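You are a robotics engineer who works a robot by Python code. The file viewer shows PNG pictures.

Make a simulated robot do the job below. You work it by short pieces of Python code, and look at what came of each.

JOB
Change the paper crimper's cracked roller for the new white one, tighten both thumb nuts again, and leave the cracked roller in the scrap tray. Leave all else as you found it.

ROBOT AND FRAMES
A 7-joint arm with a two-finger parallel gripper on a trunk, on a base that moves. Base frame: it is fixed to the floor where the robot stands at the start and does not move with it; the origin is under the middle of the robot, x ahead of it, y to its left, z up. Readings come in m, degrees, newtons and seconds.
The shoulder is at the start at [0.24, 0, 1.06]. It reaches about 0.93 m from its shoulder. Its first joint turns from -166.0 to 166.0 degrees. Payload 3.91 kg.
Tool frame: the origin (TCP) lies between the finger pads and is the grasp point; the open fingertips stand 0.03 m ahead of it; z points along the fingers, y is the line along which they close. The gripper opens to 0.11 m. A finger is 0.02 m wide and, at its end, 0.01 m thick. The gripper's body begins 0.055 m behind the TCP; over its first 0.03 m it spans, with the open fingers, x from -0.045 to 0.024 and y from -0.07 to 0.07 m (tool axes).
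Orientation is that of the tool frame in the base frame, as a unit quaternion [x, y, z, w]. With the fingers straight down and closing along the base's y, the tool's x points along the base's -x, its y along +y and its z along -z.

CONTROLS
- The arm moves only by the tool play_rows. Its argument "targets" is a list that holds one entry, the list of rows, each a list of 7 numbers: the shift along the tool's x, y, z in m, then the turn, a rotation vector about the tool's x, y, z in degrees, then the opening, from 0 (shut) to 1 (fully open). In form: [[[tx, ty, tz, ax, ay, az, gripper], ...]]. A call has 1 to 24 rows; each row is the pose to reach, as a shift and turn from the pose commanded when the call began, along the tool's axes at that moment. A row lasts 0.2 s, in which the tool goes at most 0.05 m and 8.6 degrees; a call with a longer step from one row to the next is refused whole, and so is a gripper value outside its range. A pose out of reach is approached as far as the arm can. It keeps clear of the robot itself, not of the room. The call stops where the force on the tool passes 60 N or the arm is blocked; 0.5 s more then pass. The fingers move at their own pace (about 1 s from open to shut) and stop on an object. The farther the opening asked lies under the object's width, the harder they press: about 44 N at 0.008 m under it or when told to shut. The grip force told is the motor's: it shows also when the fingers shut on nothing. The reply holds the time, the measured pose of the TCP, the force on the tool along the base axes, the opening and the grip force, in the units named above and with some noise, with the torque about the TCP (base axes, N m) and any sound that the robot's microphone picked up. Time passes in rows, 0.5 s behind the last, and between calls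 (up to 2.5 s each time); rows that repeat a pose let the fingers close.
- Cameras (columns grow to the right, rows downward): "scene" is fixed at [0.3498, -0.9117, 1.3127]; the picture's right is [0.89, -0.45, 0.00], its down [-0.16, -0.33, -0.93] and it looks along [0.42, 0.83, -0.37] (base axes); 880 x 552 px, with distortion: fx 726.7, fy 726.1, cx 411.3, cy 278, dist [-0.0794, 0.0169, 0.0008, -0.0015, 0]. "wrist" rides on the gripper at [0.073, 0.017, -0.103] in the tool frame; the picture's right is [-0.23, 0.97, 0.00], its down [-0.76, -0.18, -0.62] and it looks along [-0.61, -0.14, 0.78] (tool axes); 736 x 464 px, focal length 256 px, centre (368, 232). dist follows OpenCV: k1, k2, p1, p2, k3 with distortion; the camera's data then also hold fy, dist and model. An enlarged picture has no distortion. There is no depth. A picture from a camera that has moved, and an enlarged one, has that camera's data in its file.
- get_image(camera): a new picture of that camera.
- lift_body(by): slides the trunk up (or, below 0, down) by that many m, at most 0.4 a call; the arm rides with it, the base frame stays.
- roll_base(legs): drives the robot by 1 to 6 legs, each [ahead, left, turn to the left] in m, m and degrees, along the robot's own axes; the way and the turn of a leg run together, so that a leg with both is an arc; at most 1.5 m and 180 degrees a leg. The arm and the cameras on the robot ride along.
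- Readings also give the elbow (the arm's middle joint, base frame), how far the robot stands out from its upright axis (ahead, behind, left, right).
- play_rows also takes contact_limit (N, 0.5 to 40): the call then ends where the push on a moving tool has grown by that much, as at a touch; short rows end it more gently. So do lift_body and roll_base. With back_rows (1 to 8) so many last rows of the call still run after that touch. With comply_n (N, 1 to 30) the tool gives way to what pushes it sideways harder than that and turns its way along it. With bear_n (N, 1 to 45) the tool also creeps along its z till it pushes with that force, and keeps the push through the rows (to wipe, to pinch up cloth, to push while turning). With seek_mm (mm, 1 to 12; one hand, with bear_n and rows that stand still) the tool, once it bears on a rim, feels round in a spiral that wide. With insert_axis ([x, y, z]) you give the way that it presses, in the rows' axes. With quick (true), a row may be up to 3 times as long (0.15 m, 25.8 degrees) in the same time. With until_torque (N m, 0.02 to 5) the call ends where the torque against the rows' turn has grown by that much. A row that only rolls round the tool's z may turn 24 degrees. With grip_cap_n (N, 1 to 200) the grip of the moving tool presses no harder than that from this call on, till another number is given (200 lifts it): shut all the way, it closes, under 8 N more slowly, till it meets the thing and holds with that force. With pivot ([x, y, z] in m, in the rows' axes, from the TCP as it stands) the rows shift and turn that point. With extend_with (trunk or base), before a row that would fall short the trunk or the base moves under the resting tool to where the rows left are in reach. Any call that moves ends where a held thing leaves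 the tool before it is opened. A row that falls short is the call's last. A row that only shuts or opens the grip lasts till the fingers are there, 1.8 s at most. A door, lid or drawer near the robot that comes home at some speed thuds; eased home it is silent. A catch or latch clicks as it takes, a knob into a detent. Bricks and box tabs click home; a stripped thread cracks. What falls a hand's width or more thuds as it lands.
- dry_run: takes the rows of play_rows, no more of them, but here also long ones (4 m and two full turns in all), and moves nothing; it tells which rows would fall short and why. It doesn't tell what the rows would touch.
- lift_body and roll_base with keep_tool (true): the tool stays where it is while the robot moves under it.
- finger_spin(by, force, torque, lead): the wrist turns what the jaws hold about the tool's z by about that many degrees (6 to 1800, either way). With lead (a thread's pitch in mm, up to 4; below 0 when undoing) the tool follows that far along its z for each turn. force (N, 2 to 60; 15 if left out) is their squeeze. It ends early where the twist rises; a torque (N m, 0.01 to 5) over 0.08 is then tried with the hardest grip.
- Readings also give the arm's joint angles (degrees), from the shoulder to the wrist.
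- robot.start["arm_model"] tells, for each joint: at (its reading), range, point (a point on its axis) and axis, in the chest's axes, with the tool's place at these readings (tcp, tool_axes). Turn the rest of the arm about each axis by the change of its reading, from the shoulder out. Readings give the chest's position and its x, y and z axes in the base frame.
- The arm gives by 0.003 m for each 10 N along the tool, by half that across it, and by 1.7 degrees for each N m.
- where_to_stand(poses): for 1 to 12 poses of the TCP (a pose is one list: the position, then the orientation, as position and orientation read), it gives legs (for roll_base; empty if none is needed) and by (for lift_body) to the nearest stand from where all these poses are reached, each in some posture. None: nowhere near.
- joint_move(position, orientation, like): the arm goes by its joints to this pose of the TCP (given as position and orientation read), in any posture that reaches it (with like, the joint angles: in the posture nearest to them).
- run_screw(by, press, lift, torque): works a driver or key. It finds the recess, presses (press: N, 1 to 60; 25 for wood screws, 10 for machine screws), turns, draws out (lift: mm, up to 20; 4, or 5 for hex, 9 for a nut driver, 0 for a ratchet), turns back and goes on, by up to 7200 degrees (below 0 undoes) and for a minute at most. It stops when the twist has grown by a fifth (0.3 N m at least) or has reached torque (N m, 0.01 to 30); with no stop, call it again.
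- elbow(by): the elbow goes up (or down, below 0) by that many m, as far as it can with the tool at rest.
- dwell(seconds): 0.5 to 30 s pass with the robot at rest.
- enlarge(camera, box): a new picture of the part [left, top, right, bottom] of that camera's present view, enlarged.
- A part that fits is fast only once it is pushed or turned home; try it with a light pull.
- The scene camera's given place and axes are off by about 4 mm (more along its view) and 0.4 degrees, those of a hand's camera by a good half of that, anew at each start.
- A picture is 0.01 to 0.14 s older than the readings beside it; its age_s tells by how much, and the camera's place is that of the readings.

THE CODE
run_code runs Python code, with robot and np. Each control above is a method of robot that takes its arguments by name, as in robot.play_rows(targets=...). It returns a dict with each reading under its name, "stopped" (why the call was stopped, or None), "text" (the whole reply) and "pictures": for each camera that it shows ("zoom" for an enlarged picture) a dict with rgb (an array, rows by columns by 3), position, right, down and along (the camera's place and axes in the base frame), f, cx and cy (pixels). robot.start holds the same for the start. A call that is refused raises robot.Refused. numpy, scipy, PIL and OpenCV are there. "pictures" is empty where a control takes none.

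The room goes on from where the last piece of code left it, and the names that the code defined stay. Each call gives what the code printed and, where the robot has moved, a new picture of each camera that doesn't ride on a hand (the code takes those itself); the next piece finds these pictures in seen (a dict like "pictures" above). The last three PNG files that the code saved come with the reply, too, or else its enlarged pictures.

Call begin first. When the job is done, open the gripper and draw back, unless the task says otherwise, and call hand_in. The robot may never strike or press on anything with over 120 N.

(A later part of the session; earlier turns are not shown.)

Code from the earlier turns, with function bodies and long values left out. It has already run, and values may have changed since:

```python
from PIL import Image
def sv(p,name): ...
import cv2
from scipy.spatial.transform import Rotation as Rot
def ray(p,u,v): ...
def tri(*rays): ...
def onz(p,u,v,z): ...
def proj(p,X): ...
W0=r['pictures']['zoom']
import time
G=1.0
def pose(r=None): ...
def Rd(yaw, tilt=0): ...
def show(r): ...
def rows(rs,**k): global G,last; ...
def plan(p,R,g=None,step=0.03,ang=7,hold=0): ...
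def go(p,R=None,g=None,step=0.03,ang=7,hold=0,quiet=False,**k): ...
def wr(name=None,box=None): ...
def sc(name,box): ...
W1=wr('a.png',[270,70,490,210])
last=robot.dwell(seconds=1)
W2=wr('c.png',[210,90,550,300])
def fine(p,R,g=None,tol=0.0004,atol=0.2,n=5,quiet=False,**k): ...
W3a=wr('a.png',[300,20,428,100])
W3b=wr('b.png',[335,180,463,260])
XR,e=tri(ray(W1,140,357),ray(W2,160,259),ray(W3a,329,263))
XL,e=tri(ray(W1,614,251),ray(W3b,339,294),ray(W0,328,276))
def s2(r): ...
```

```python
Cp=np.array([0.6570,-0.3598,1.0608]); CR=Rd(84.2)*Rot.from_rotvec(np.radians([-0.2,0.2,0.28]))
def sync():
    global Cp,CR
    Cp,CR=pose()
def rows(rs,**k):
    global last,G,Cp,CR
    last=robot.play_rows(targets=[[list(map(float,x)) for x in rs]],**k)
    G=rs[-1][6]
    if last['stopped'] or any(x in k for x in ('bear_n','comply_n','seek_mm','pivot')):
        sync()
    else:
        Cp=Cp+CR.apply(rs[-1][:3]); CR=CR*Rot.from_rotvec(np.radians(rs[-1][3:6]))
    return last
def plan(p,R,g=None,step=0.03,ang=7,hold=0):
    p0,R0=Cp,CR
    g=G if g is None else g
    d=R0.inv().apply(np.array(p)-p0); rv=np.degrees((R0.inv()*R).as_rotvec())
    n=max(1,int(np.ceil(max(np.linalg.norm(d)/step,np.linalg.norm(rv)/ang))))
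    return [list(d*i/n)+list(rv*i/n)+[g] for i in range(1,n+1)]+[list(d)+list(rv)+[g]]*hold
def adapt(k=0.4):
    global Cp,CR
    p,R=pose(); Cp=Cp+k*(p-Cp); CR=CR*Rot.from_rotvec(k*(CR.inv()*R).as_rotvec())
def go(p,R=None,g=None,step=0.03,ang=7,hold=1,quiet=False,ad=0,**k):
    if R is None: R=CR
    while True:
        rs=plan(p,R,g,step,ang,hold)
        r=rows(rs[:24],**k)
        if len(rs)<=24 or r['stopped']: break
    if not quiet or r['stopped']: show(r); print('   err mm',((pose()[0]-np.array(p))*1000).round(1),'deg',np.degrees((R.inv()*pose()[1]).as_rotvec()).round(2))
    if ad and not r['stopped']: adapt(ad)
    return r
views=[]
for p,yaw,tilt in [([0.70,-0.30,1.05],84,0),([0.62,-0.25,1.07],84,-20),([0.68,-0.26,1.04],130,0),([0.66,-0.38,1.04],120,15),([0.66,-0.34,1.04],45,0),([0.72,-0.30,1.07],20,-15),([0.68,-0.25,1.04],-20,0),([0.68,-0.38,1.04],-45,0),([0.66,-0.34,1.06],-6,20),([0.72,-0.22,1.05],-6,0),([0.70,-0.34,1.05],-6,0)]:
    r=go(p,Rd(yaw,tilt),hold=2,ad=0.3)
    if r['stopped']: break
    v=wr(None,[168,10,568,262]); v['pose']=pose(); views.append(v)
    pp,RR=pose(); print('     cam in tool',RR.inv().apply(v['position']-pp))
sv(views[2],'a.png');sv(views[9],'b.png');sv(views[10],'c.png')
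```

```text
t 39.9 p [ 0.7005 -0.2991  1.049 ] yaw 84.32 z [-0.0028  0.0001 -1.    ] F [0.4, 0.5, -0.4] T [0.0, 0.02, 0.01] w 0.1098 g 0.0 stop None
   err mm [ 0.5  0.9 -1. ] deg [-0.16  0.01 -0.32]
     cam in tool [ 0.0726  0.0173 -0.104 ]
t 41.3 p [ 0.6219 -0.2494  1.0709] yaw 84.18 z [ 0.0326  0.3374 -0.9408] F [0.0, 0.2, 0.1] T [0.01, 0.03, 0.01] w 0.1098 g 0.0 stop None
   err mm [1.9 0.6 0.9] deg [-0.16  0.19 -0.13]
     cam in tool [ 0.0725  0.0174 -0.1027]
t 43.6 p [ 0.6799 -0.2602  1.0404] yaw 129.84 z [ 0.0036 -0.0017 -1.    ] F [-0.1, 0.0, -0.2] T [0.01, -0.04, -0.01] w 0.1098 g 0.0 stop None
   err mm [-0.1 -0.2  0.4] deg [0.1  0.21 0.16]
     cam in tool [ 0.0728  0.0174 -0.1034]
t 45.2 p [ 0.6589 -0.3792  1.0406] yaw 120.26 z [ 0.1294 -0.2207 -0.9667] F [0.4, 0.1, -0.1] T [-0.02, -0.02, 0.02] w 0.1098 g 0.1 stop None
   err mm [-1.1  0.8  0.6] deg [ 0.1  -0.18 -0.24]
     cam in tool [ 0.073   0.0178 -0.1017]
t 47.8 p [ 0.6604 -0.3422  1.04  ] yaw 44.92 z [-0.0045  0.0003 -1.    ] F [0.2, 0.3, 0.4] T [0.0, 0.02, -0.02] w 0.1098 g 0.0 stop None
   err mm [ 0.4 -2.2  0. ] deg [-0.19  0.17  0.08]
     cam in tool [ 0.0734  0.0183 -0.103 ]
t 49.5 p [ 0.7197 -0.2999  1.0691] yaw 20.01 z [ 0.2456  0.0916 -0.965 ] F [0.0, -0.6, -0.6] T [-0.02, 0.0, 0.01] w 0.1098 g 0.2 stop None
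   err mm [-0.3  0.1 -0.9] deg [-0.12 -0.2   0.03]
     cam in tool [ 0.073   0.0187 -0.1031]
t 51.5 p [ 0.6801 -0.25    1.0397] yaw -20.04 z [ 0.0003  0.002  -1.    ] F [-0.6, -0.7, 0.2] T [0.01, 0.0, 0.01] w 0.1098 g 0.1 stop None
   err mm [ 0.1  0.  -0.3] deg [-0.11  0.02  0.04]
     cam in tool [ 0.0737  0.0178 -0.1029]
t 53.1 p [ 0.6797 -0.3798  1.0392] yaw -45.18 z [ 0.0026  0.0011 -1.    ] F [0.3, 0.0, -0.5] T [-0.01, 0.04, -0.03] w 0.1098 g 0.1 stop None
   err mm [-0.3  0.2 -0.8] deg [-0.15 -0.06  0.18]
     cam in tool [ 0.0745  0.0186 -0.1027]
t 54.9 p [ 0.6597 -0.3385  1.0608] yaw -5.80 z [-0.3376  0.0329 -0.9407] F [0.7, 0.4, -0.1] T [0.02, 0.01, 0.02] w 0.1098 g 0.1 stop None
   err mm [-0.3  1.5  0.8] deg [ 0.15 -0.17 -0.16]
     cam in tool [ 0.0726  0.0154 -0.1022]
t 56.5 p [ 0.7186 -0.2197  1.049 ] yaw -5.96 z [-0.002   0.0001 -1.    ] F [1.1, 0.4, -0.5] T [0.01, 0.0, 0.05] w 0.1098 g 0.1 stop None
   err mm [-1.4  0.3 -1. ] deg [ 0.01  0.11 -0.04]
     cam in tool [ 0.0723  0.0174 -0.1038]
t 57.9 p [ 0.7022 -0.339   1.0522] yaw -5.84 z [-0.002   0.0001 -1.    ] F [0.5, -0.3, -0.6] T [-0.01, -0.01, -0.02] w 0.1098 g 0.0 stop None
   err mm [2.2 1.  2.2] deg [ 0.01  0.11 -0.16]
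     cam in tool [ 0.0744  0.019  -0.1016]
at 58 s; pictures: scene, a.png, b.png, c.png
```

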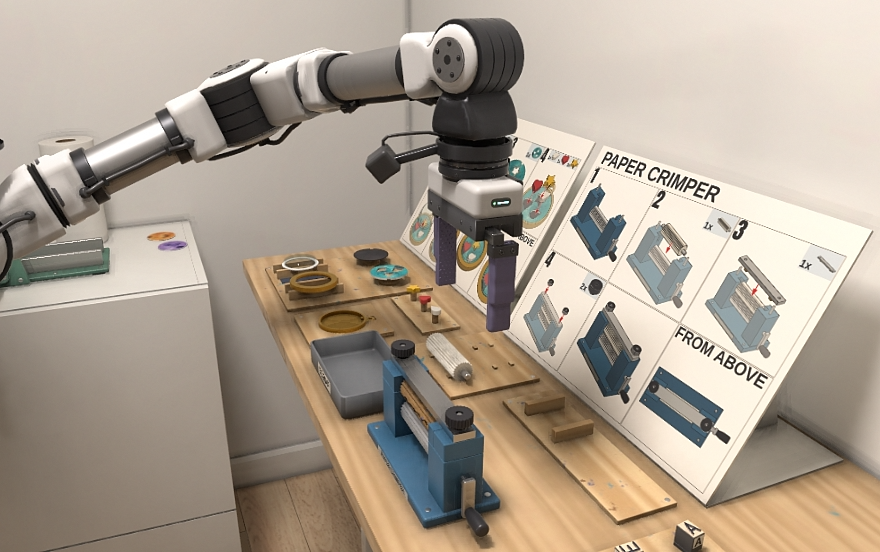

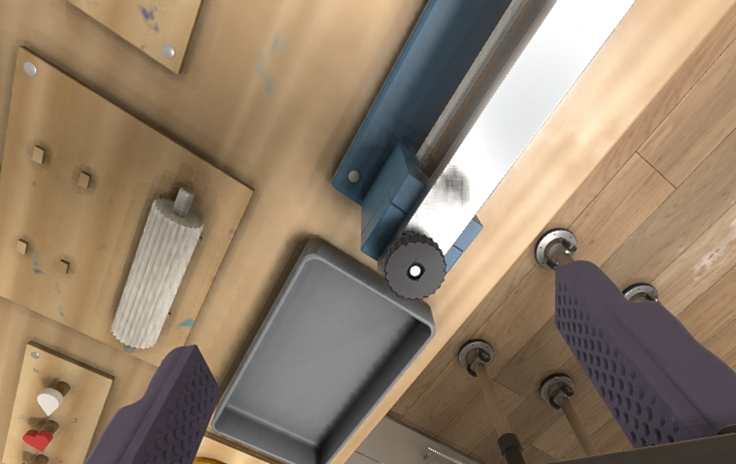

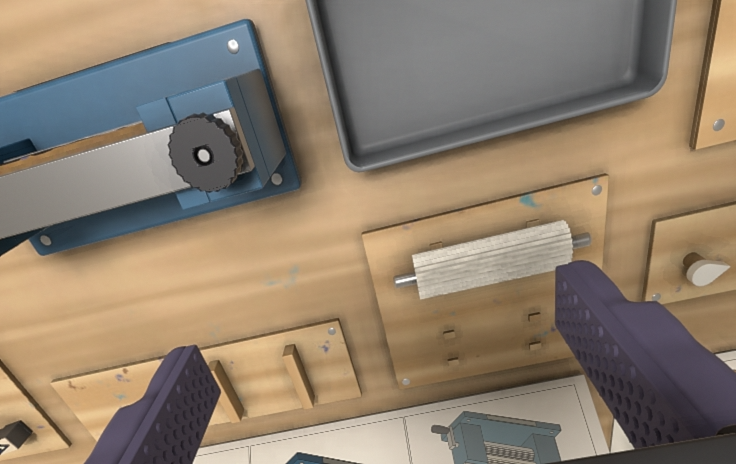

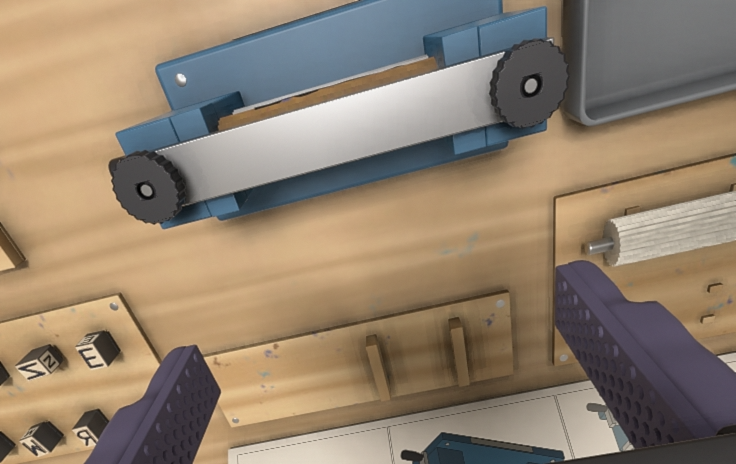

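```python
from scipy.optimize import least_squares
def CM(p): return np.stack([p['right'],p['down'],p['along']],1)
# rectify each view to the table plane, match there
def rect(p,z,x0=0.55,x1=0.95,y0=-0.62,y1=0.0,s=2000):
    ys,xs=np.meshgrid(np.arange(y0,y1,1/s),np.arange(x0,x1,1/s))
    uv=proj(p,np.stack([xs.ravel(),ys.ravel(),np.full(xs.size,z)],1)).astype(np.float32)
    dep=(np.stack([xs.ravel(),ys.ravel(),np.full(xs.size,z)],1)-p['position'])@p['along']
    uv[dep<0.02]=-10
    im=cv2.remap(p['rgb'],uv[:,0].reshape(xs.shape),uv[:,1].reshape(xs.shape),cv2.INTER_CUBIC)
    return im,uv.reshape(xs.shape+(2,))
sift=cv2.SIFT_create(contrastThreshold=0.012)
feats=[]
for v in views:
    im,uv=rect(v,0.85)
    g=cv2.cvtColor(im,cv2.COLOR_RGB2GRAY)
    m=cv2.erode(((uv[...,0]>2)&(uv[...,0]<733)&(uv[...,1]>2)&(uv[...,1]<461)).astype(np.uint8),np.ones((9,9)))
    kp,de=sift.detectAndCompute(g,m)
    P=np.array([[0.55+k.pt[1]/2000,-0.62+k.pt[0]/2000,0.85] for k in kp])
    feats.append((P,proj(v,P),de,np.array([k.size for k in kp])))
bf=cv2.BFMatcher()
M=[]
for i in range(len(views)):
    for j in range(i+1,len(views)):
        n=0
        for a,b in bf.knnMatch(feats[i][2],feats[j][2],k=2):
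            if a.distance<0.75*b.distance and np.linalg.norm(feats[i][0][a.queryIdx]-feats[j][0][a.trainIdx])<0.012 and feats[i][3][a.queryIdx]<14:
                M.append((i,j,*feats[i][1][a.queryIdx],*feats[j][1][a.trainIdx])); n+=1
M=np.array(M); print(len(M))
def rays_c(idx,uv,x):
    Rm=Rot.from_rotvec(x[:3]).as_matrix()
    O=[];D=[]
    Ms=np.array([CM(v) for v in views]); Ps=np.array([v['position'] for v in views])
    v=views[0]
    c=np.stack([(uv[:,0]-v['cx'])/(v['f']*(1+x[6])),(uv[:,1]-v['cy'])/(v['f']*(1+x[6])),np.ones(len(uv))],1)@Rm.T
    D=np.einsum('nij,nj->ni',Ms[idx],c); D/=np.linalg.norm(D,axis=1)[:,None]
    return Ps[idx]+Ms[idx]@x[3:6],D
def res(x):
    o1,d1=rays_c(M[:,0].astype(int),M[:,2:4],x);o2,d2=rays_c(M[:,1].astype(int),M[:,4:6],x)
    n=np.cross(d1,d2);n/=np.linalg.norm(n,axis=1)[:,None]
    return ((o2-o1)*n).sum(1)*1000
print('before',np.median(abs(res(np.zeros(7)))))
for usef in (0,1):
    s=least_squares(lambda x:np.r_[res(x),x[6]*(1 if usef else 1e5)],np.zeros(7),loss='cauchy',f_scale=0.3,x_scale=0.001)
    print(np.degrees(s.x[:3]),s.x[3:6]*1000,s.x[6],np.median(abs(res(s.x))))
    J=s.jac; print('sd',np.sqrt(np.diag(np.linalg.inv(J.T@J)))*0.3*1000)
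    if not usef: XC=s.x.copy()
rr=res(XC)
for i in range(len(views)): print(i,[(int(j),int(((M[:,0]==i)&(M[:,1]==j)).sum()),round(float(np.median(rr[(M[:,0]==i)&(M[:,1]==j)])),2)) for j in range(i+1,len(views)) if ((M[:,0]==i)&(M[:,1]==j)).sum()>4])
```

```text
1634
before 1.1766698647940221
[-0.0886  0.4195  0.1789] [-4.3203 -2.2693  4.3625] 1.9483213220340035e-08 0.5555354355632693
sd [0.3649 0.3529 0.2485 0.1245 0.1564 0.1    0.003 ]
[0.016  0.4468 0.1685] [-4.352  -1.7543  2.8526] 0.0053928731504582095 0.5926552053437868
sd [0.4298 0.3705 0.2535 0.1326 0.17   0.259  0.8732]
0 [(1, 17, 0.58), (2, 30, -0.06), (3, 20, -1.77), (4, 19, 1.82), (5, 76, 1.84), (6, 16, 1.76), (7, 12, 1.91), (8, 10, 2.04), (9, 15, 1.52), (10, 41, 1.21)]
1 [(2, 24, -0.91), (3, 6, -2.58), (4, 24, -2.35), (5, 54, 0.1), (6, 12, 1.74), (9, 8, 1.2), (10, 11, 1.21)]
2 [(3, 5, -0.11), (4, 10, 1.34), (5, 33, -0.26), (6, 8, 0.59), (8, 9, 2.0), (9, 13, 0.03), (10, 12, -0.84)]
3 [(4, 56, 1.67), (5, 41, -0.11), (6, 19, -0.14), (7, 31, 0.15), (9, 22, -0.01), (10, 30, -0.63)]
4 [(5, 51, 0.2), (6, 16, -0.65), (7, 37, -0.44), (8, 12, 0.41), (9, 29, -0.02), (10, 49, 0.33)]
5 [(6, 46, -0.16), (7, 44, -0.88), (8, 7, -0.94), (9, 54, 0.1), (10, 110, 0.9)]
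6 [(7, 22, -0.34), (8, 5, -1.05), (9, 93, 0.12), (10, 24, 0.2)]
7 [(8, 43, -0.23), (9, 37, 0.29), (10, 146, -0.08)]
8 [(9, 10, -0.48), (10, 80, -1.42)]
9 [(10, 29, 0.25)]
10 []
at 58 s; pictures: none, as the robot has not moved
```

```python
def shift(a,b):
    ga=cv2.cvtColor(a['rgb'],cv2.COLOR_RGB2GRAY).astype(np.float32);gb=cv2.cvtColor(b['rgb'],cv2.COLOR_RGB2GRAY).astype(np.float32)
    return np.array(cv2.phaseCorrelate(ga,gb,cv2.createHanningWindow(ga.shape[::-1],cv2.CV_32F))[0])
box=[410,20,506,80]
ref=wr('a.png',box); X=np.array([0.662,-0.265,0.953])
def rep():
    v=wr(None,box); sh=shift(ref,v); dep=(X-v['position'])@v['along']
    pr=(proj(v,X)-proj(ref,X))[0]
    print('cmd',Cp,'read',pose()[0],'cam',v['position'],'seen mm',(sh*dep/v['f']*1000).round(2),'pred',(pr*dep/v['f']*1000).round(2))
rep()
for i in range(6): rows([[0,0.0005,0,0,0,0,1]]*2); rep()
for i in range(6): rows([[0,-0.0005,0,0,0,0,1]]*2); rep()
for i in range(3): last=robot.dwell(seconds=1); rep()
```

```text
cmd [ 0.7007 -0.3397  1.0507] read [ 0.7022 -0.339   1.0522] cam [ 0.6303 -0.3125  1.1539] seen mm [-0. -0.] pred [0. 0.]
cmd [ 0.7007 -0.3392  1.0507] read [ 0.7021 -0.3393  1.0518] cam [ 0.6303 -0.3127  1.1534] seen mm [ 0.38 -0.24] pred [ 0.54 -0.2 ]
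cmd [ 0.7008 -0.3387  1.0507] read [ 0.7021 -0.3393  1.0517] cam [ 0.6302 -0.3127  1.1534] seen mm [ 0.39 -0.2 ] pred [ 0.58 -0.07]
cmd [ 0.7008 -0.3382  1.0507] read [ 0.7018 -0.3386  1.0517] cam [ 0.6308 -0.3145  1.1547] seen mm [-0.83  0.77] pred [ 2.08 -1.74]
cmd [ 0.7009 -0.3377  1.0507] read [ 0.7001 -0.3386  1.0514] cam [ 0.6309 -0.3144  1.1547] seen mm [-0.29  0.45] pred [ 1.92 -1.77]
cmd [ 0.7009 -0.3372  1.0507] read [ 0.701  -0.3385  1.0501] cam [ 0.6298 -0.3132  1.1547] seen mm [-0.96  0.36] pred [0.8  0.23]
cmd [ 0.701  -0.3367  1.0507] read [ 0.7009 -0.3385  1.0503] cam [ 0.6298 -0.3132  1.1548] seen mm [-0.62  0.48] pred [0.78 0.19]
cmd [ 0.7009 -0.3372  1.0507] read [ 0.701  -0.3385  1.0503] cam [ 0.6298 -0.3132  1.1548] seen mm [-0.63  0.47] pred [0.78 0.19]
cmd [ 0.7009 -0.3377  1.0507] read [ 0.701  -0.3385  1.0503] cam [ 0.6298 -0.3132  1.1548] seen mm [-0.63  0.47] pred [0.78 0.19]
cmd [ 0.7008 -0.3382  1.0507] read [ 0.7014 -0.3386  1.0501] cam [ 0.6293 -0.3134  1.1521] seen mm [-0.19  0.57] pred [1.95 0.47]
cmd [ 0.7008 -0.3387  1.0507] read [ 0.7014 -0.3385  1.0501] cam [ 0.6294 -0.3134  1.1521] seen mm [0.35 0.61] pred [1.93 0.36]
cmd [ 0.7007 -0.3392  1.0507] read [ 0.7014 -0.3385  1.0501] cam [ 0.6293 -0.3134  1.1521] seen mm [0.35 0.63] pred [1.94 0.46]
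cmd [ 0.7007 -0.3397  1.0507] read [ 0.6999 -0.3409  1.0495] cam [ 0.6294 -0.315   1.1541] seen mm [1.39 0.79] pred [ 2.97 -0.08]
cmd [ 0.7007 -0.3397  1.0507] read [ 0.7    -0.3408  1.0496] cam [ 0.6294 -0.3149  1.1541] seen mm [1.33 0.78] pred [ 2.87 -0.06]
cmd [ 0.7007 -0.3397  1.0507] read [ 0.7    -0.3408  1.0496] cam [ 0.6294 -0.3149  1.1541] seen mm [1.33 0.78] pred [ 2.87 -0.06]
cmd [ 0.7007 -0.3397  1.0507] read [ 0.7    -0.3408  1.0496] cam [ 0.6294 -0.3149  1.1541] seen mm [1.33 0.78] pred [ 2.87 -0.06]
at 67 s; pictures: scene, a.png
```

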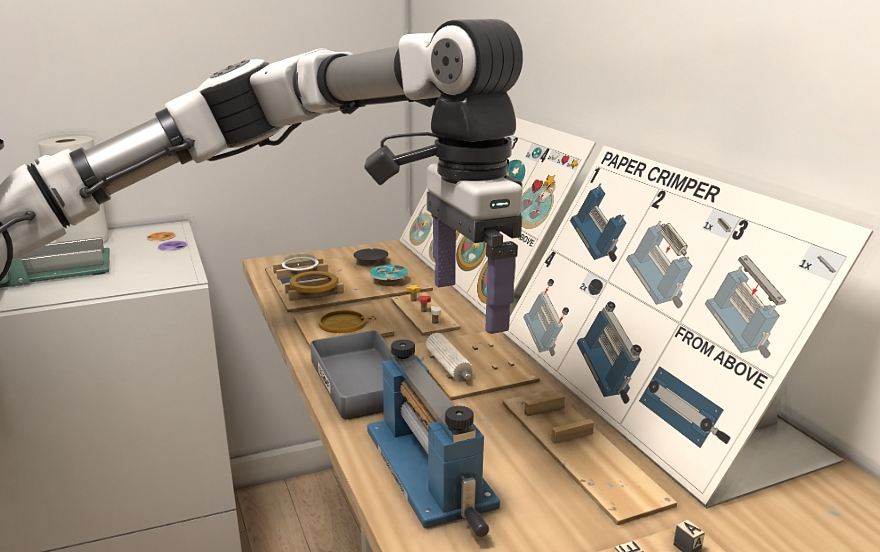

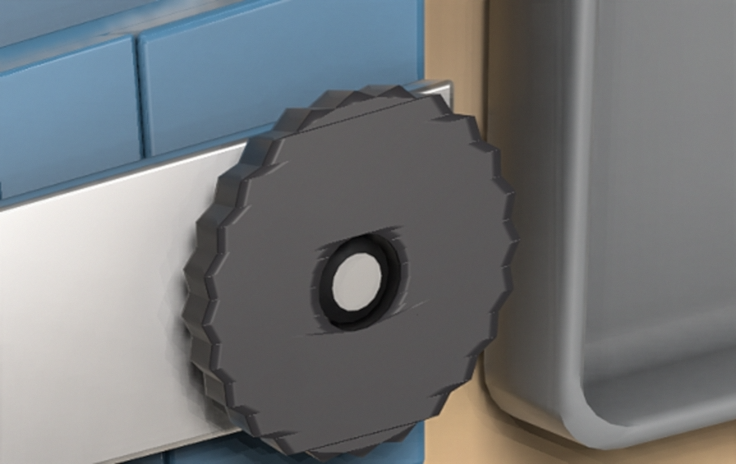

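```python
from scipy.sparse import lil_matrix
tg=[([0.70,-0.30,1.05],84,0),([0.62,-0.25,1.07],84,-20),([0.68,-0.26,1.04],130,0),([0.66,-0.38,1.04],120,15),([0.66,-0.34,1.04],45,0),([0.72,-0.30,1.07],20,-15),([0.68,-0.25,1.04],-20,0),([0.68,-0.38,1.04],-45,0),([0.66,-0.34,1.06],-6,20),([0.72,-0.22,1.05],-6,0),([0.70,-0.34,1.05],-6,0)]
# nominal mount
Ms=[Rot.from_matrix(v['pose'][1].inv().as_matrix()@CM(v)) for v in views]
MR0=Rot.concatenate(Ms).mean(); MT0=np.mean([v['pose'][1].inv().apply(v['position']-v['pose'][0]) for v in views],0)
print(MR0.as_matrix().T,MT0,[round(np.degrees((MR0.inv()*m).magnitude()),2) for m in Ms])
MT0=np.array([0.073,0.0172,-0.103])
par={}
def fd(a):
    while par.setdefault(a,a)!=a: a=par[a]
    return a
for m in M:
    a=(int(m[0]),round(m[2],2),round(m[3],2));b=(int(m[1]),round(m[4],2),round(m[5],2)); par[fd(a)]=fd(b)
tr={}
for a in list(par): tr.setdefault(fd(a),[]).append(a)
tracks=[t for t in tr.values() if len(set(a[0] for a in t))==len(t) and len(t)>=3]
X0=[];obs=[]
for t in tracks:
    X,e=tri(*[ray(views[a[0]],a[1],a[2]) for a in t])
    if max(e)<5 and 0.8<X[2]<1.0:
        obs+=[(len(X0),)+a for a in t]; X0.append(X)
X0=np.array(X0);obs=np.array(obs);print(len(X0),len(obs),np.bincount(obs[:,1].astype(int)))
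nv=len(views);pi=obs[:,0].astype(int);vi=obs[:,1].astype(int)
Tp0=np.array([(np.array(t[0])+v['pose'][0]+(v['position']-v['pose'][1].apply(MT0)))/3 for t,v in zip(tg,views)])
TR0=Rot.concatenate([Rot.concatenate([v['pose'][1],Rot.from_matrix(CM(v))*MR0.inv()]).mean() for v in views])
def unpack(x):
    MR=MR0*Rot.from_rotvec(x[:3]);MT=MT0+x[3:6]
    d=x[6:6+6*nv].reshape(nv,6)
    return MR,MT,Tp0+d[:,:3],TR0*Rot.from_rotvec(d[:,3:]),x[6+6*nv:].reshape(-1,3),d
def rba(x):
    MR,MT,Tp,TR,X,d=unpack(x)
    c=MR.inv().apply(TR[vi].inv().apply(X[pi]-Tp[vi])-MT)
    v=views[0]
    e=np.stack([v['cx']+v['f']*c[:,0]/c[:,2]-obs[:,2],v['cy']+v['f']*c[:,1]/c[:,2]-obs[:,3]],1)/0.4
    n=np.linalg.norm(e,axis=1); w=np.sqrt(np.log1p((n/1.5)**2))*1.5/np.maximum(n,1e-9)
    return np.r_[(e*w[:,None]).ravel(),(d/np.r_[[0.0006]*3,[np.radians(0.12)]*3]).ravel(),x[:3]/np.radians(0.3),x[3:6]/0.003]
x0=np.r_[np.zeros(6+6*nv),X0.ravel()]
S=lil_matrix((len(rba(x0)),len(x0)),dtype=int)
for k in range(len(obs)):
    S[2*k:2*k+2,:6]=1;S[2*k:2*k+2,6+6*vi[k]:12+6*vi[k]]=1;S[2*k:2*k+2,6+6*nv+3*pi[k]:9+6*nv+3*pi[k]]=1
for k in range(6*nv):S[2*len(obs)+k,6+k]=1
for k in range(6):S[2*len(obs)+6*nv+k,k]=1
from scipy.optimize._numdiff import approx_derivative, group_columns
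grp=group_columns(S)
t0=time.time()
s=least_squares(rba,x0,jac=lambda x:approx_derivative(rba,x,method='2-point',abs_step=1e-7,sparsity=(S,grp)).toarray(),x_scale=0.001,max_nfev=40)
MR,MT,Tp,TR,XM,d=unpack(s.x)
print(time.time()-t0,'rot',np.degrees(s.x[:3]),'t',s.x[3:6]*1000,'med',np.median(abs(s.fun[:2*len(obs)]))*0.4)
cov=np.linalg.inv(s.jac.T@s.jac);print('sd',np.degrees(np.sqrt(np.diag(cov))[:3]),np.sqrt(np.diag(cov))[3:6]*1000)
for i in range(nv):print(i,'true-cmd',((Tp[i]-tg[i][0])*1000).round(1),'true-read',((Tp[i]-views[i]['pose'][0])*1000).round(1),np.degrees((Rd(*tg[i][1:]).inv()*TR[i]).as_rotvec()).round(2))
print(np.histogram(XM[:,2],np.arange(0.83,0.87,0.002)))
```

```text
[[-0.227   0.9739  0.0002]
 [-0.7616 -0.1774 -0.6234]
 [-0.607  -0.1417  0.7819]] [ 0.0732  0.0177 -0.1028] [np.float64(0.17), np.float64(0.19), np.float64(0.24), np.float64(0.17), np.float64(0.03), np.float64(0.13), np.float64(0.08), np.float64(0.24), np.float64(0.09), np.float64(0.04), np.float64(0.08)]
161 654 [ 62  36  35  47  69 106  54  65  22  58 100]
8.82741403579712 rot [0.0435 0.0752 0.1239] t [-0.8209 -1.7304  2.3573] med 0.0804123453349359
sd [0.0664 0.095  0.1122] [0.4129 0.3521 1.0921]
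0 true-cmd [ 0.7  1.  -0.8] true-read [0.2 0.1 0.2] [-0.1   0.14 -0.04]
1 true-cmd [1.3 0.8 0.7] true-read [-0.6  0.2 -0.2] [-0.15  0.13 -0.09]
2 true-cmd [-0.5 -0.5  0.7] true-read [-0.4 -0.3  0.3] [0.   0.14 0.12]
3 true-cmd [-0.7 -0.1  0.1] true-read [ 0.4 -0.9 -0.5] [-0.02 -0.14 -0.09]
4 true-cmd [ 0.3 -1.  -0.3] true-read [-0.1  1.2 -0.3] [-0.16  0.12  0.02]
5 true-cmd [-0.5  0.6 -0.2] true-read [-0.2  0.5  0.7] [-0.16 -0.12 -0.18]
6 true-cmd [ 0.1  0.4 -0.6] true-read [-0.   0.4 -0.3] [-0.12 -0.01  0.03]
7 true-cmd [-0.7  1.  -1.2] true-read [-0.4  0.8 -0.4] [ 0.02 -0.12  0.09]
8 true-cmd [-0.1  0.3  0. ] true-read [ 0.2 -1.2 -0.8] [ 0.18 -0.11 -0.23]
9 true-cmd [-0.8  0.3  0.2] true-read [ 0.6 -0.   1.2] [ 0.07  0.05 -0.06]
10 true-cmd [0.8 1.1 1.5] true-read [-1.4  0.1 -0.7] [-0.13  0.15 -0.13]
(array([ 0,  0,  0,  0,  0,  2,  4,  3,  2, 33, 62,  6,  3,  3,  5,  5,  1,
        5,  5,  3]), array([0.83 , 0.832, 0.834, 0.836, 0.838, 0.84 , 0.842, 0.844, 0.846,
       0.848, 0.85 , 0.852, 0.854, 0.856, 0.858, 0.86 , 0.862, 0.864,
       0.866, 0.868, 0.87 ]))
at 67 s; pictures: none, as the robot has not moved
```

```python
def setcam(v,Tp_,TR_):
    v=dict(v); Mx=(TR_*MR).as_matrix()
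    v['position']=Tp_+TR_.apply(MT); v['right'],v['down'],v['along']=Mx[:,0],Mx[:,1],Mx[:,2]; v['T']=(Tp_,TR_)
    return v
V=[setcam(v,Tp[i],TR[i]) for i,v in enumerate(views)]
def crop(v,X,h=40,k=4):
    u=proj(v,X)[0]
    A=np.array([[1/k,0,u[0]-h],[0,1/k,u[1]-h]])
    im=cv2.warpAffine(v['rgb'],A,(2*h*k,2*h*k),flags=cv2.INTER_CUBIC|cv2.WARP_INVERSE_MAP)
    cv2.drawMarker(im,(h*k,h*k),(255,0,0),cv2.MARKER_CROSS,10,1)
    return im
def blob(v,X,rad=9):
    u=proj(v,X)[0]
    if not(15<u[0]<720 and 15<u[1]<450): return None
    im=crop(v,X,14,8).astype(float).mean(2)
    c=im[112-40:112+40,112-40:112+40]
    th=(np.percentile(c,90)+np.percentile(im,20))/2
    n,lab,st,ce=cv2.connectedComponentsWithStats((im>th).astype(np.uint8))
    if n<2: return None
    i=1+np.argmin(np.linalg.norm(ce[1:]-112,axis=1)+1000*(st[1:,4]<300))
    if st[i,4]>9000: return None
    return u+(ce[i]-112)/8
SL=np.array([0.662,-0.265,0.956]);SR=np.array([0.646,-0.413,0.956])
out=[]
for X in (SL,SR):
    for it in range(3):
        rs=[]
        for v in V:
            b=blob(v,X)
            if b is not None: rs.append(ray(v,*b))
        Y,e=tri(*rs)
        while max(e)>0.7:
            rs.pop(int(np.argmax(e))); Y,e=tri(*rs)
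        X[:]=Y
    print(X,e)
    out+= [crop(v,X,45,2) for v in V]+[np.zeros((180,180,3),np.uint8)]
Image.fromarray(np.vstack([np.hstack(out[i*6:i*6+6]) for i in range(4)])).save('a.png')
print(np.linalg.norm(SL-SR),np.degrees(np.arctan2(*(SL-SR)[:2])))
```

```text
[ 0.6622 -0.2665  0.9535] [0.38, 0.24, 0.23, 0.31, 0.26, 0.17, 0.27, 0.14]
[ 0.6473 -0.4135  0.9537] [0.47, 0.31, 0.24, 0.15, 0.18, 0.16]
0.14776447348123803 5.792487850850042
at 67 s; pictures: a.png
```

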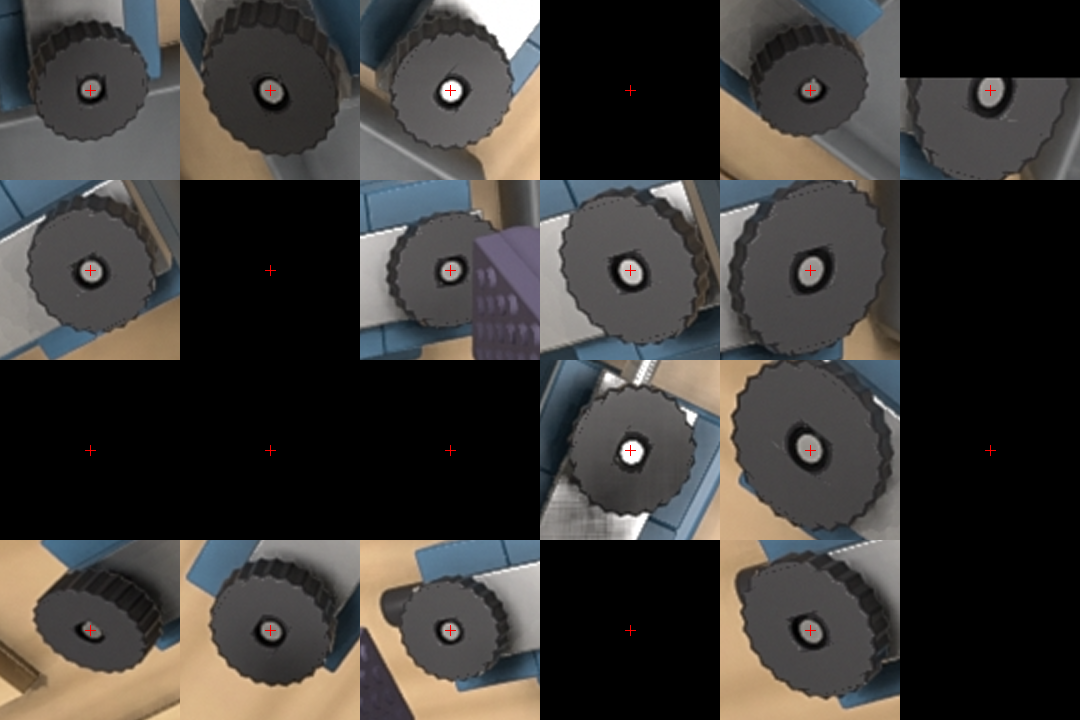

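```python
O=(SL+SR)/2; A=(SL-SR);A[2]=0;A/=np.linalg.norm(A); B=np.array([A[1],-A[0],0]); Z=np.array([0,0,1.]); O[2]=0
YAW=-np.degrees(np.arctan2(A[0],A[1]))
def cf(a,b,z): return O+a*A+b*B+z*Z
def tocf(X): X=np.array(X)-O; return np.array([X@A,X@B,X[2]])
def wv(name=None,box=None):
    v=wr(name,box); p,R=pose()
    Rc=Rot.from_matrix(CM(v))*MR0.inv(); TR_=Rot.concatenate([R,Rc]).mean()
    Tp_=(Cp+p+v['position']-TR_.apply(MT0))/3
    return setcam(v,Tp_,TR_)
go(cf(0,-0.04,1.03),Rd(YAW,-25))
U1=wv('a.png',[230,20,530,210])
Sa=sc('b.png',[410,385,520,454]); Sb=sc('c.png',[365,325,475,394])
```

```text
t 68.8 p [ 0.6157 -0.3359  1.0287] yaw -5.92 z [ 0.4217 -0.047  -0.9055] F [0.5, -0.2, 0.8] T [0.01, 0.01, 0.02] w 0.1098 g 0.1 stop None
   err mm [ 0.7  0.1 -1.3] deg [ 0.24 -0.11  0.03]
at 69 s; pictures: scene, a.png, b.png, c.png
```

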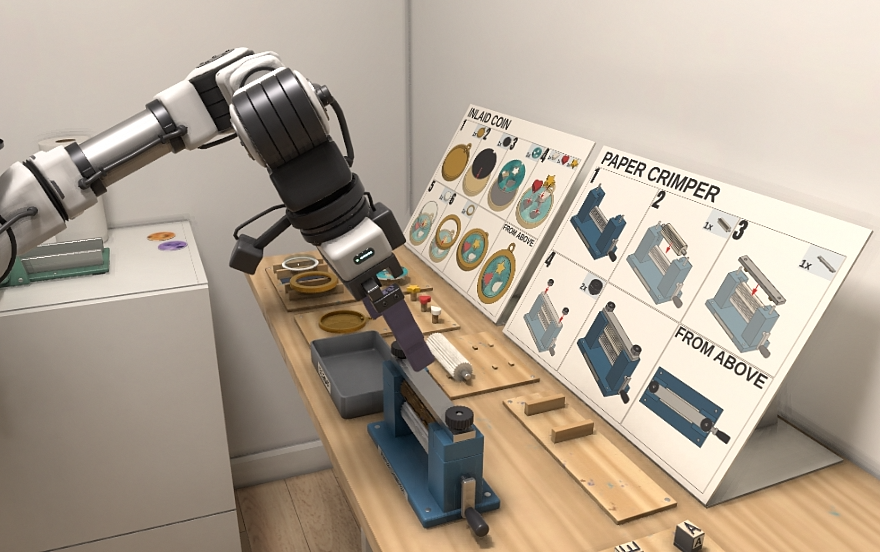

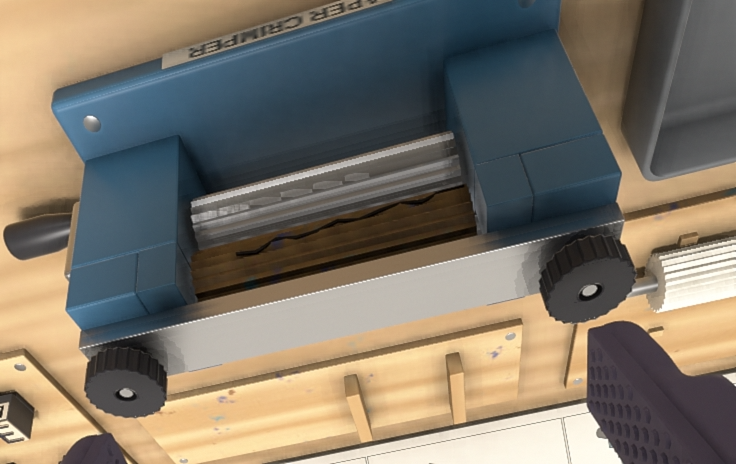

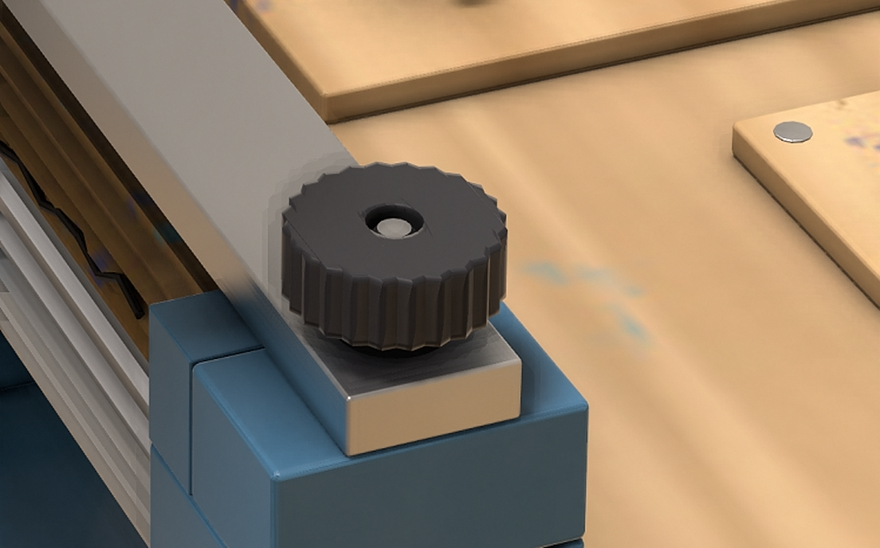

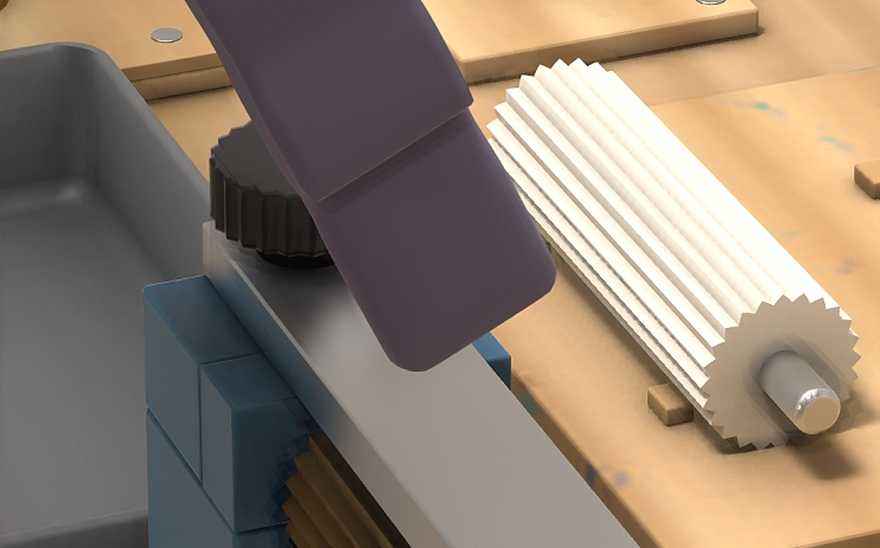

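```python
def anchor(v,X,uv):
    v=dict(v);o,d=ray(v,*uv);e=(X-o)-((X-o)@d)*d;v['position']=o+e;print('anchor shift',e*1000);return v
Sa2=anchor(Sa,SR,(394,228)); U1a=anchor(U1,SR,(126,393)); print(proj(U1a,SL),(590,291))
def onplane(v,uv,n,X):
    o,d=ray(v,*uv);return o+d*((X-o)@n)/(d@n)
for n,a,b in [('bar top corner',(348,398),(80,348)),('bar bottom corner',(346,455),(80,332)),('post top corner',(274,476),(67,311)),('post seam',(193,364),(136,294)),('post inner',(150,305),(178,281))]:
    X,e=tri(ray(Sa2,*a),ray(U1a,*b));print(n,tocf(X)*1000,e)
# nut: hole centre on axis
def onaxis(v,uv,X):
    o,d=ray(v,*uv); t=((X-o)[:2]@d[:2])/(d[:2]@d[:2]); return o+t*d
ztop=onaxis(Sa2,(394,220),SR)[2];print('nut top',ztop)
print('radius',np.linalg.norm(onz(Sa2,281,222,ztop)-onz(Sa2,509,220,ztop))/2)
Xf=onz(Sa2,400,281,ztop);print('front',np.linalg.norm((Xf-SR)[:2]));print('head bottom',onaxis(Sa2,(400,349),Xf))
for uv in [(521,361),(348,398)]: print(tocf(onz(Sa2,*uv,0.9405))*1000)
```

```text
anchor shift [-0.6462  3.0429  3.6235]
anchor shift [-0.672   0.0553 -0.7337]
[[590.5078 289.1801]] (590, 291)
bar top corner [-85.2894 -10.4997 940.0097] [0.22, 0.22]
bar bottom corner [-85.9621 -10.7329 932.8546] [0.42, 0.42]
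post top corner [-85.2939 -19.3917 931.8017] [0.6, 0.6]
post seam [-61.3183 -19.6832 932.2462] [0.54, 0.54]
post inner [-47.1321 -19.7142 931.6393] [0.21, 0.21]
nut top 0.954763119406371
radius 0.013401467257802682
front 0.013013310514115986
head bottom [ 0.6415 -0.4252  0.9456]
[-86.4163  10.9676 940.5   ]
[-86.1653 -11.0572 940.5   ]
at 69 s; pictures: none, as the robot has not moved
```

```python
go(cf(0,0,1.02),Rd(YAW),ad=0.3)
go(cf(0,0,0.985),Rd(YAW),g=0.0,hold=5,ad=0.3)
F0=wv('a.png')
c0=Cp.copy();R0_=CR
r=go(cf(0,0,0.964),Rd(YAW),step=0.001,hold=0,contact_limit=3); print(r['text'])
last=robot.dwell(seconds=1);print(last['position'],last['mean force'])
Sb=sc('b.png',[375,345,485,414])
```

```text
t 70.0 p [ 0.6548 -0.3401  1.0197] yaw -6.07 z [ 0.002  -0.0001 -1.    ] F [-0.4, 0.9, -0.3] T [0.06, -0.03, 0.0] w 0.1098 g 0.0 stop None
   err mm [ 0.  -0.1 -0.3] deg [-0.01 -0.11  0.28]
t 71.5 p [ 0.6531 -0.3403  0.9852] yaw -5.96 z [ 0.002  -0.0001 -1.    ] F [-0.1, -0.6, 0.3] T [0.02, -0.03, 0.0] w 0.0 g 24.9 stop None
   err mm [-1.7 -0.3  0.2] deg [-0.01 -0.11  0.17]
t 75.6 p [ 0.6543 -0.3405  0.9709] yaw -5.96 z [ 0.002  -0.0001 -1.    ] F [-0.6, -0.2, 0.8] T [-0.01, 0.03, 0.0] w 0.0 g 25.1 stop stopped in row 18: the force on the tool changed by as much as was asked; the commanded pose now lies on the row's line, as far along as the tool got
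   err mm [-0.5 -0.5  6.9] deg [-0.01 -0.11  0.17]
clock: 75.6
position: [0.6543, -0.3405, 0.9709]
orientation: [0.052, 0.999, 0.0, 0.001]
force: [-0.6, -0.2, 0.8]
wrist_torque: [-0.01, 0.03, 0.0]
gripper_width: 0.0
grasp_force: 25.1
joint angles: [-7.9, 101.0, 83.7, 92.6, 78.7, 95.7, 100.0]
elbow: [0.595, 0.0131, 1.1344]
joints allow a turn about the tool's z of: [70.0, -280.0]
trunk travel left (down, up): [-0.575, 0.107]
robot x, y, heading: [-0.0034, -0.0021, 0.1]
stands out: [0.701, 0.34, 0.34, 0.398]
chest position: [0.1403, -0.0005, 1.0592]
chest axes: [[1.0, 0.0, 0.0], [0.0, 1.0, 0.0], [0.0, 0.0, 1.0]]
stopped in row 18: the force on the tool changed by as much as was asked; the commanded pose now lies on the row's line, as far along as the tool got
[0.6543, -0.3406, 0.9709] [0.06, -0.12, 0.09]
at 77 s; pictures: scene, a.png, b.png
```

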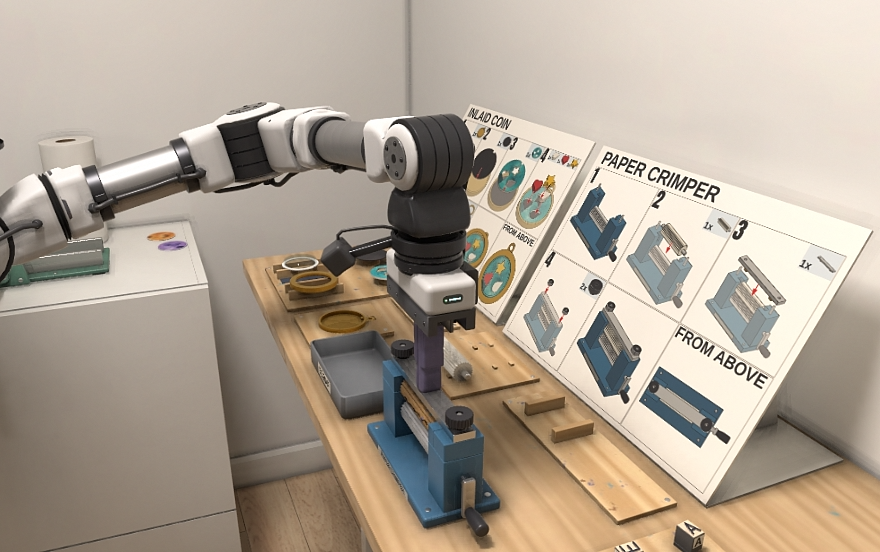

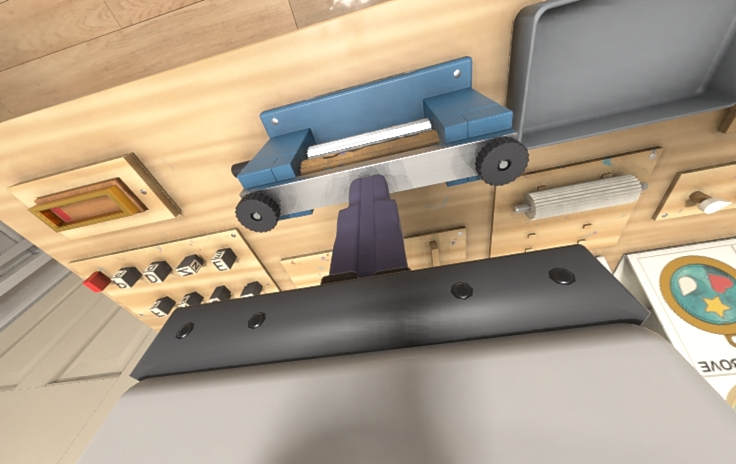

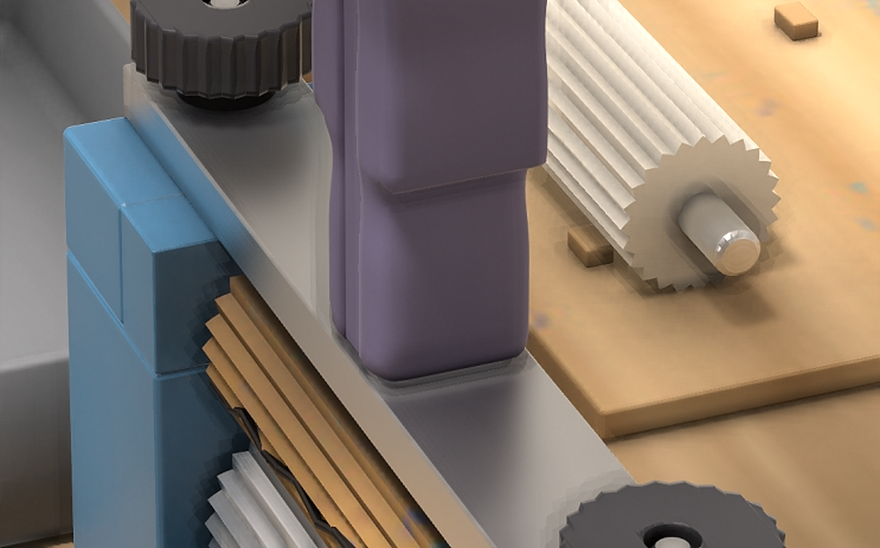

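```python
Cp=np.array([0.6546,-0.3402,0.9705]);CR=Rd(YAW)
go(cf(0,0,1.0),Rd(YAW),ad=0.2)
go([*SL[:2],1.0],Rd(YAW),g=0.4,hold=4,ad=0.2)
def tocam(Xt):  # tool point -> wrist camera coordinates
    return MR.inv().apply(np.atleast_2d(Xt)-MT)
def tpix(v,Xt):
    c=tocam(Xt);return np.stack([v['cx']+v['f']*c[:,0]/c[:,2],v['cy']+v['f']*c[:,1]/c[:,2]],1)
def tray_(v,u,w,zt):  # pixel -> tool point at tool z
    d=MR.apply([(u-v['cx'])/v['f'],(w-v['cy'])/v['f'],1]);return MT+d*(zt-MT[2])/d[2]
BOX=[308,145,438,227]
def mark(v,pts,name,col=(255,0,0)):
    im=v['rgb'].copy()
    for u in np.atleast_2d(pts): cv2.drawMarker(im,(int(round(u[0])),int(round(u[1]))),col,cv2.MARKER_CROSS,12,1)
    Image.fromarray(im).save(name)
v=wv(None,BOX); mark(v,tpix(v,[0,0,v['T'][0][2]-SL[2]]),'a.png')
go([*SL[:2],0.9735],Rd(YAW),step=0.005,contact_limit=5)
v=wv(None,BOX); mark(v,tpix(v,[0,0,v['T'][0][2]-SL[2]]),'b.png'); print(v['T'][0],tpix(v,[0,0,v['T'][0][2]-SL[2]]))
Sb=sc('c.png',[350,310,460,379])
```

```text
t 77.3 p [ 0.6561 -0.3409  1.0004] yaw -5.96 z [ 0.002  -0.0001 -1.    ] F [0.0, 0.4, -0.5] T [-0.03, 0.0, 0.03] w 0.0 g 24.6 stop None
   err mm [ 1.3 -0.9  0.4] deg [-0.01 -0.11  0.17]
t 78.8 p [ 0.6613 -0.2665  0.9995] yaw -5.73 z [ 0.004  -0.0002 -1.    ] F [-1.4, 0.8, -0.1] T [0.03, 0.02, 0.03] w 0.0442 g 0.0 stop None
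   err mm [-0.9 -0.  -0.5] deg [-0.01 -0.23 -0.06]
t 80.4 p [ 0.6618 -0.2657  0.9738] yaw -5.73 z [ 0.004  -0.0002 -1.    ] F [0.5, 0.5, -0.1] T [0.02, -0.05, -0.01] w 0.0442 g 0.0 stop None
   err mm [-0.4  0.8  0.3] deg [-0.01 -0.23 -0.06]
[ 0.6622 -0.2659  0.9733] [[351.3274 313.6979]]
at 80 s; pictures: scene, a.png, b.png, c.png
```

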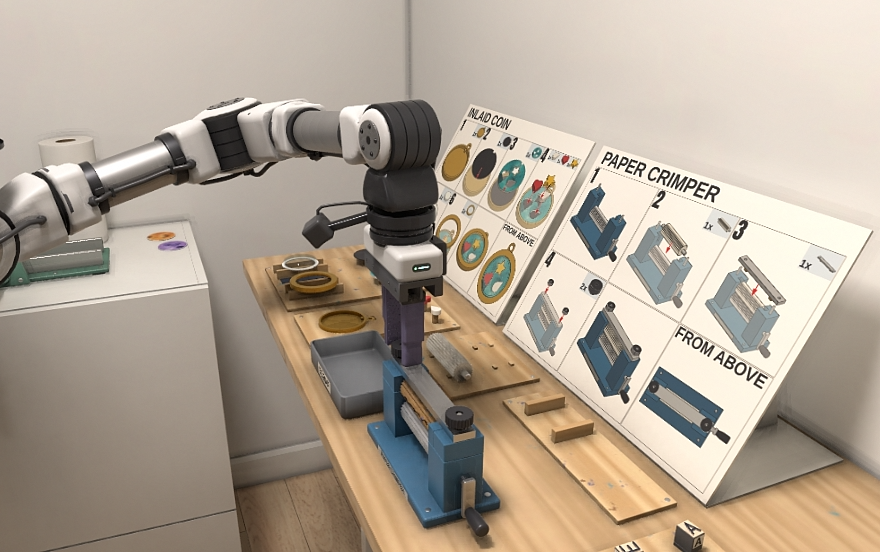

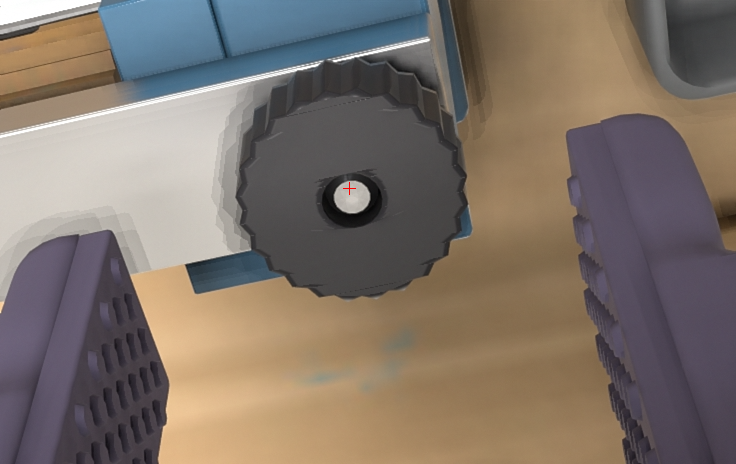

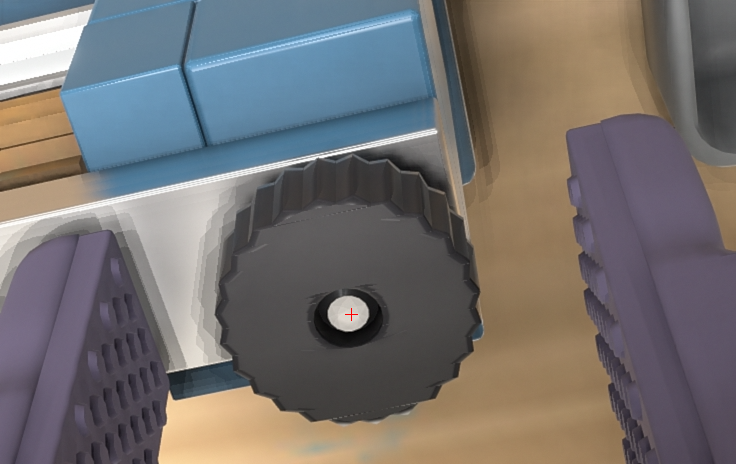

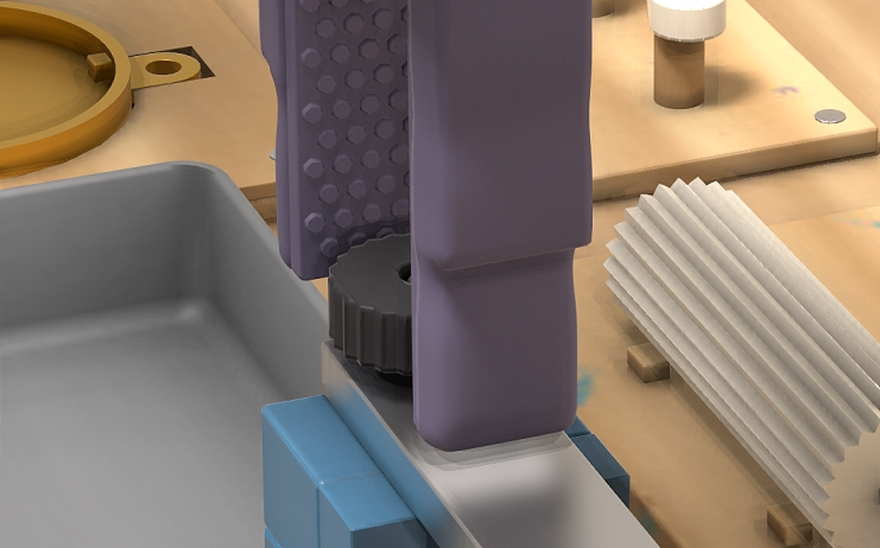

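```python
go([*SL[:2],0.973],Rd(YAW),g=0.28,hold=2)
r=rows([[0,0,0,0,0,0,0.0]]*5);show(r)
NL0=wv('a.png',BOX)
for i in range(8):
    r=rows([[0,0,0,0,0,-1.5,0]]*2);show(r)
    if abs(r['wrist_torque'][2])>1.5: break
v=wv('b.png',BOX)
```

```text
t 81.6 p [ 0.6617 -0.2658  0.9738] yaw -5.73 z [ 0.004  -0.0002 -1.    ] F [-0.3, -0.1, -0.4] T [0.01, 0.02, 0.03] w 0.0304 g 0.0 stop None
   err mm [-0.5  0.7  0.8] deg [-0.01 -0.23 -0.06]
t 83.2 p [ 0.6622 -0.266   0.9737] yaw -5.73 z [ 0.004  -0.0002 -1.    ] F [-0.1, -1.7, 0.5] T [-0.02, 0.01, 0.01] w 0.0245 g 43.9 stop None
t 83.7 p [ 0.6622 -0.266   0.9737] yaw -4.47 z [ 0.  0. -1.] F [-3.1, 2.1, 0.5] T [-0.09, -0.01, -0.07] w 0.0245 g 44.1 stop None
t 84.6 p [ 0.6622 -0.266   0.9737] yaw -2.86 z [ 0.004  -0.0001 -1.    ] F [-0.7, 0.8, -0.5] T [-0.04, -0.01, -0.06] w 0.0245 g 44.3 stop None
t 85.1 p [ 0.6622 -0.266   0.9737] yaw -1.60 z [ 0.002 -0.002 -1.   ] F [-0.5, 0.3, 0.3] T [-0.02, 0.0, -0.08] w 0.0245 g 43.5 stop None
t 85.8 p [ 0.6623 -0.266   0.9737] yaw -0.00 z [ 0.    -0.002 -1.   ] F [-2.9, 1.7, -0.2] T [0.02, -0.03, -0.09] w 0.0245 g 43.8 stop None
t 86.3 p [ 0.6623 -0.266   0.9737] yaw 1.37 z [ 0.002 -0.002 -1.   ] F [-0.1, 0.7, 0.0] T [0.02, 0.0, -0.08] w 0.0245 g 44.4 stop None
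t 86.9 p [ 0.6623 -0.266   0.9737] yaw 2.86 z [ 0.    -0.002 -1.   ] F [-1.5, -0.3, 0.6] T [-0.04, -0.03, -0.12] w 0.0245 g 43.4 stop None
t 87.4 p [ 0.6623 -0.266   0.9737] yaw 4.47 z [ 0.0001 -0.002  -1.    ] F [0.0, 0.7, -0.6] T [-0.04, -0.01, -0.05] w 0.0245 g 43.7 stop None
t 88.0 p [ 0.6623 -0.266   0.9737] yaw 6.07 z [ 0.0001 -0.002  -1.    ] F [-0.9, 0.1, -0.3] T [-0.03, -0.02, -0.1] w 0.0245 g 43.7 stop None
at 88 s; pictures: scene, a.png, b.png
```

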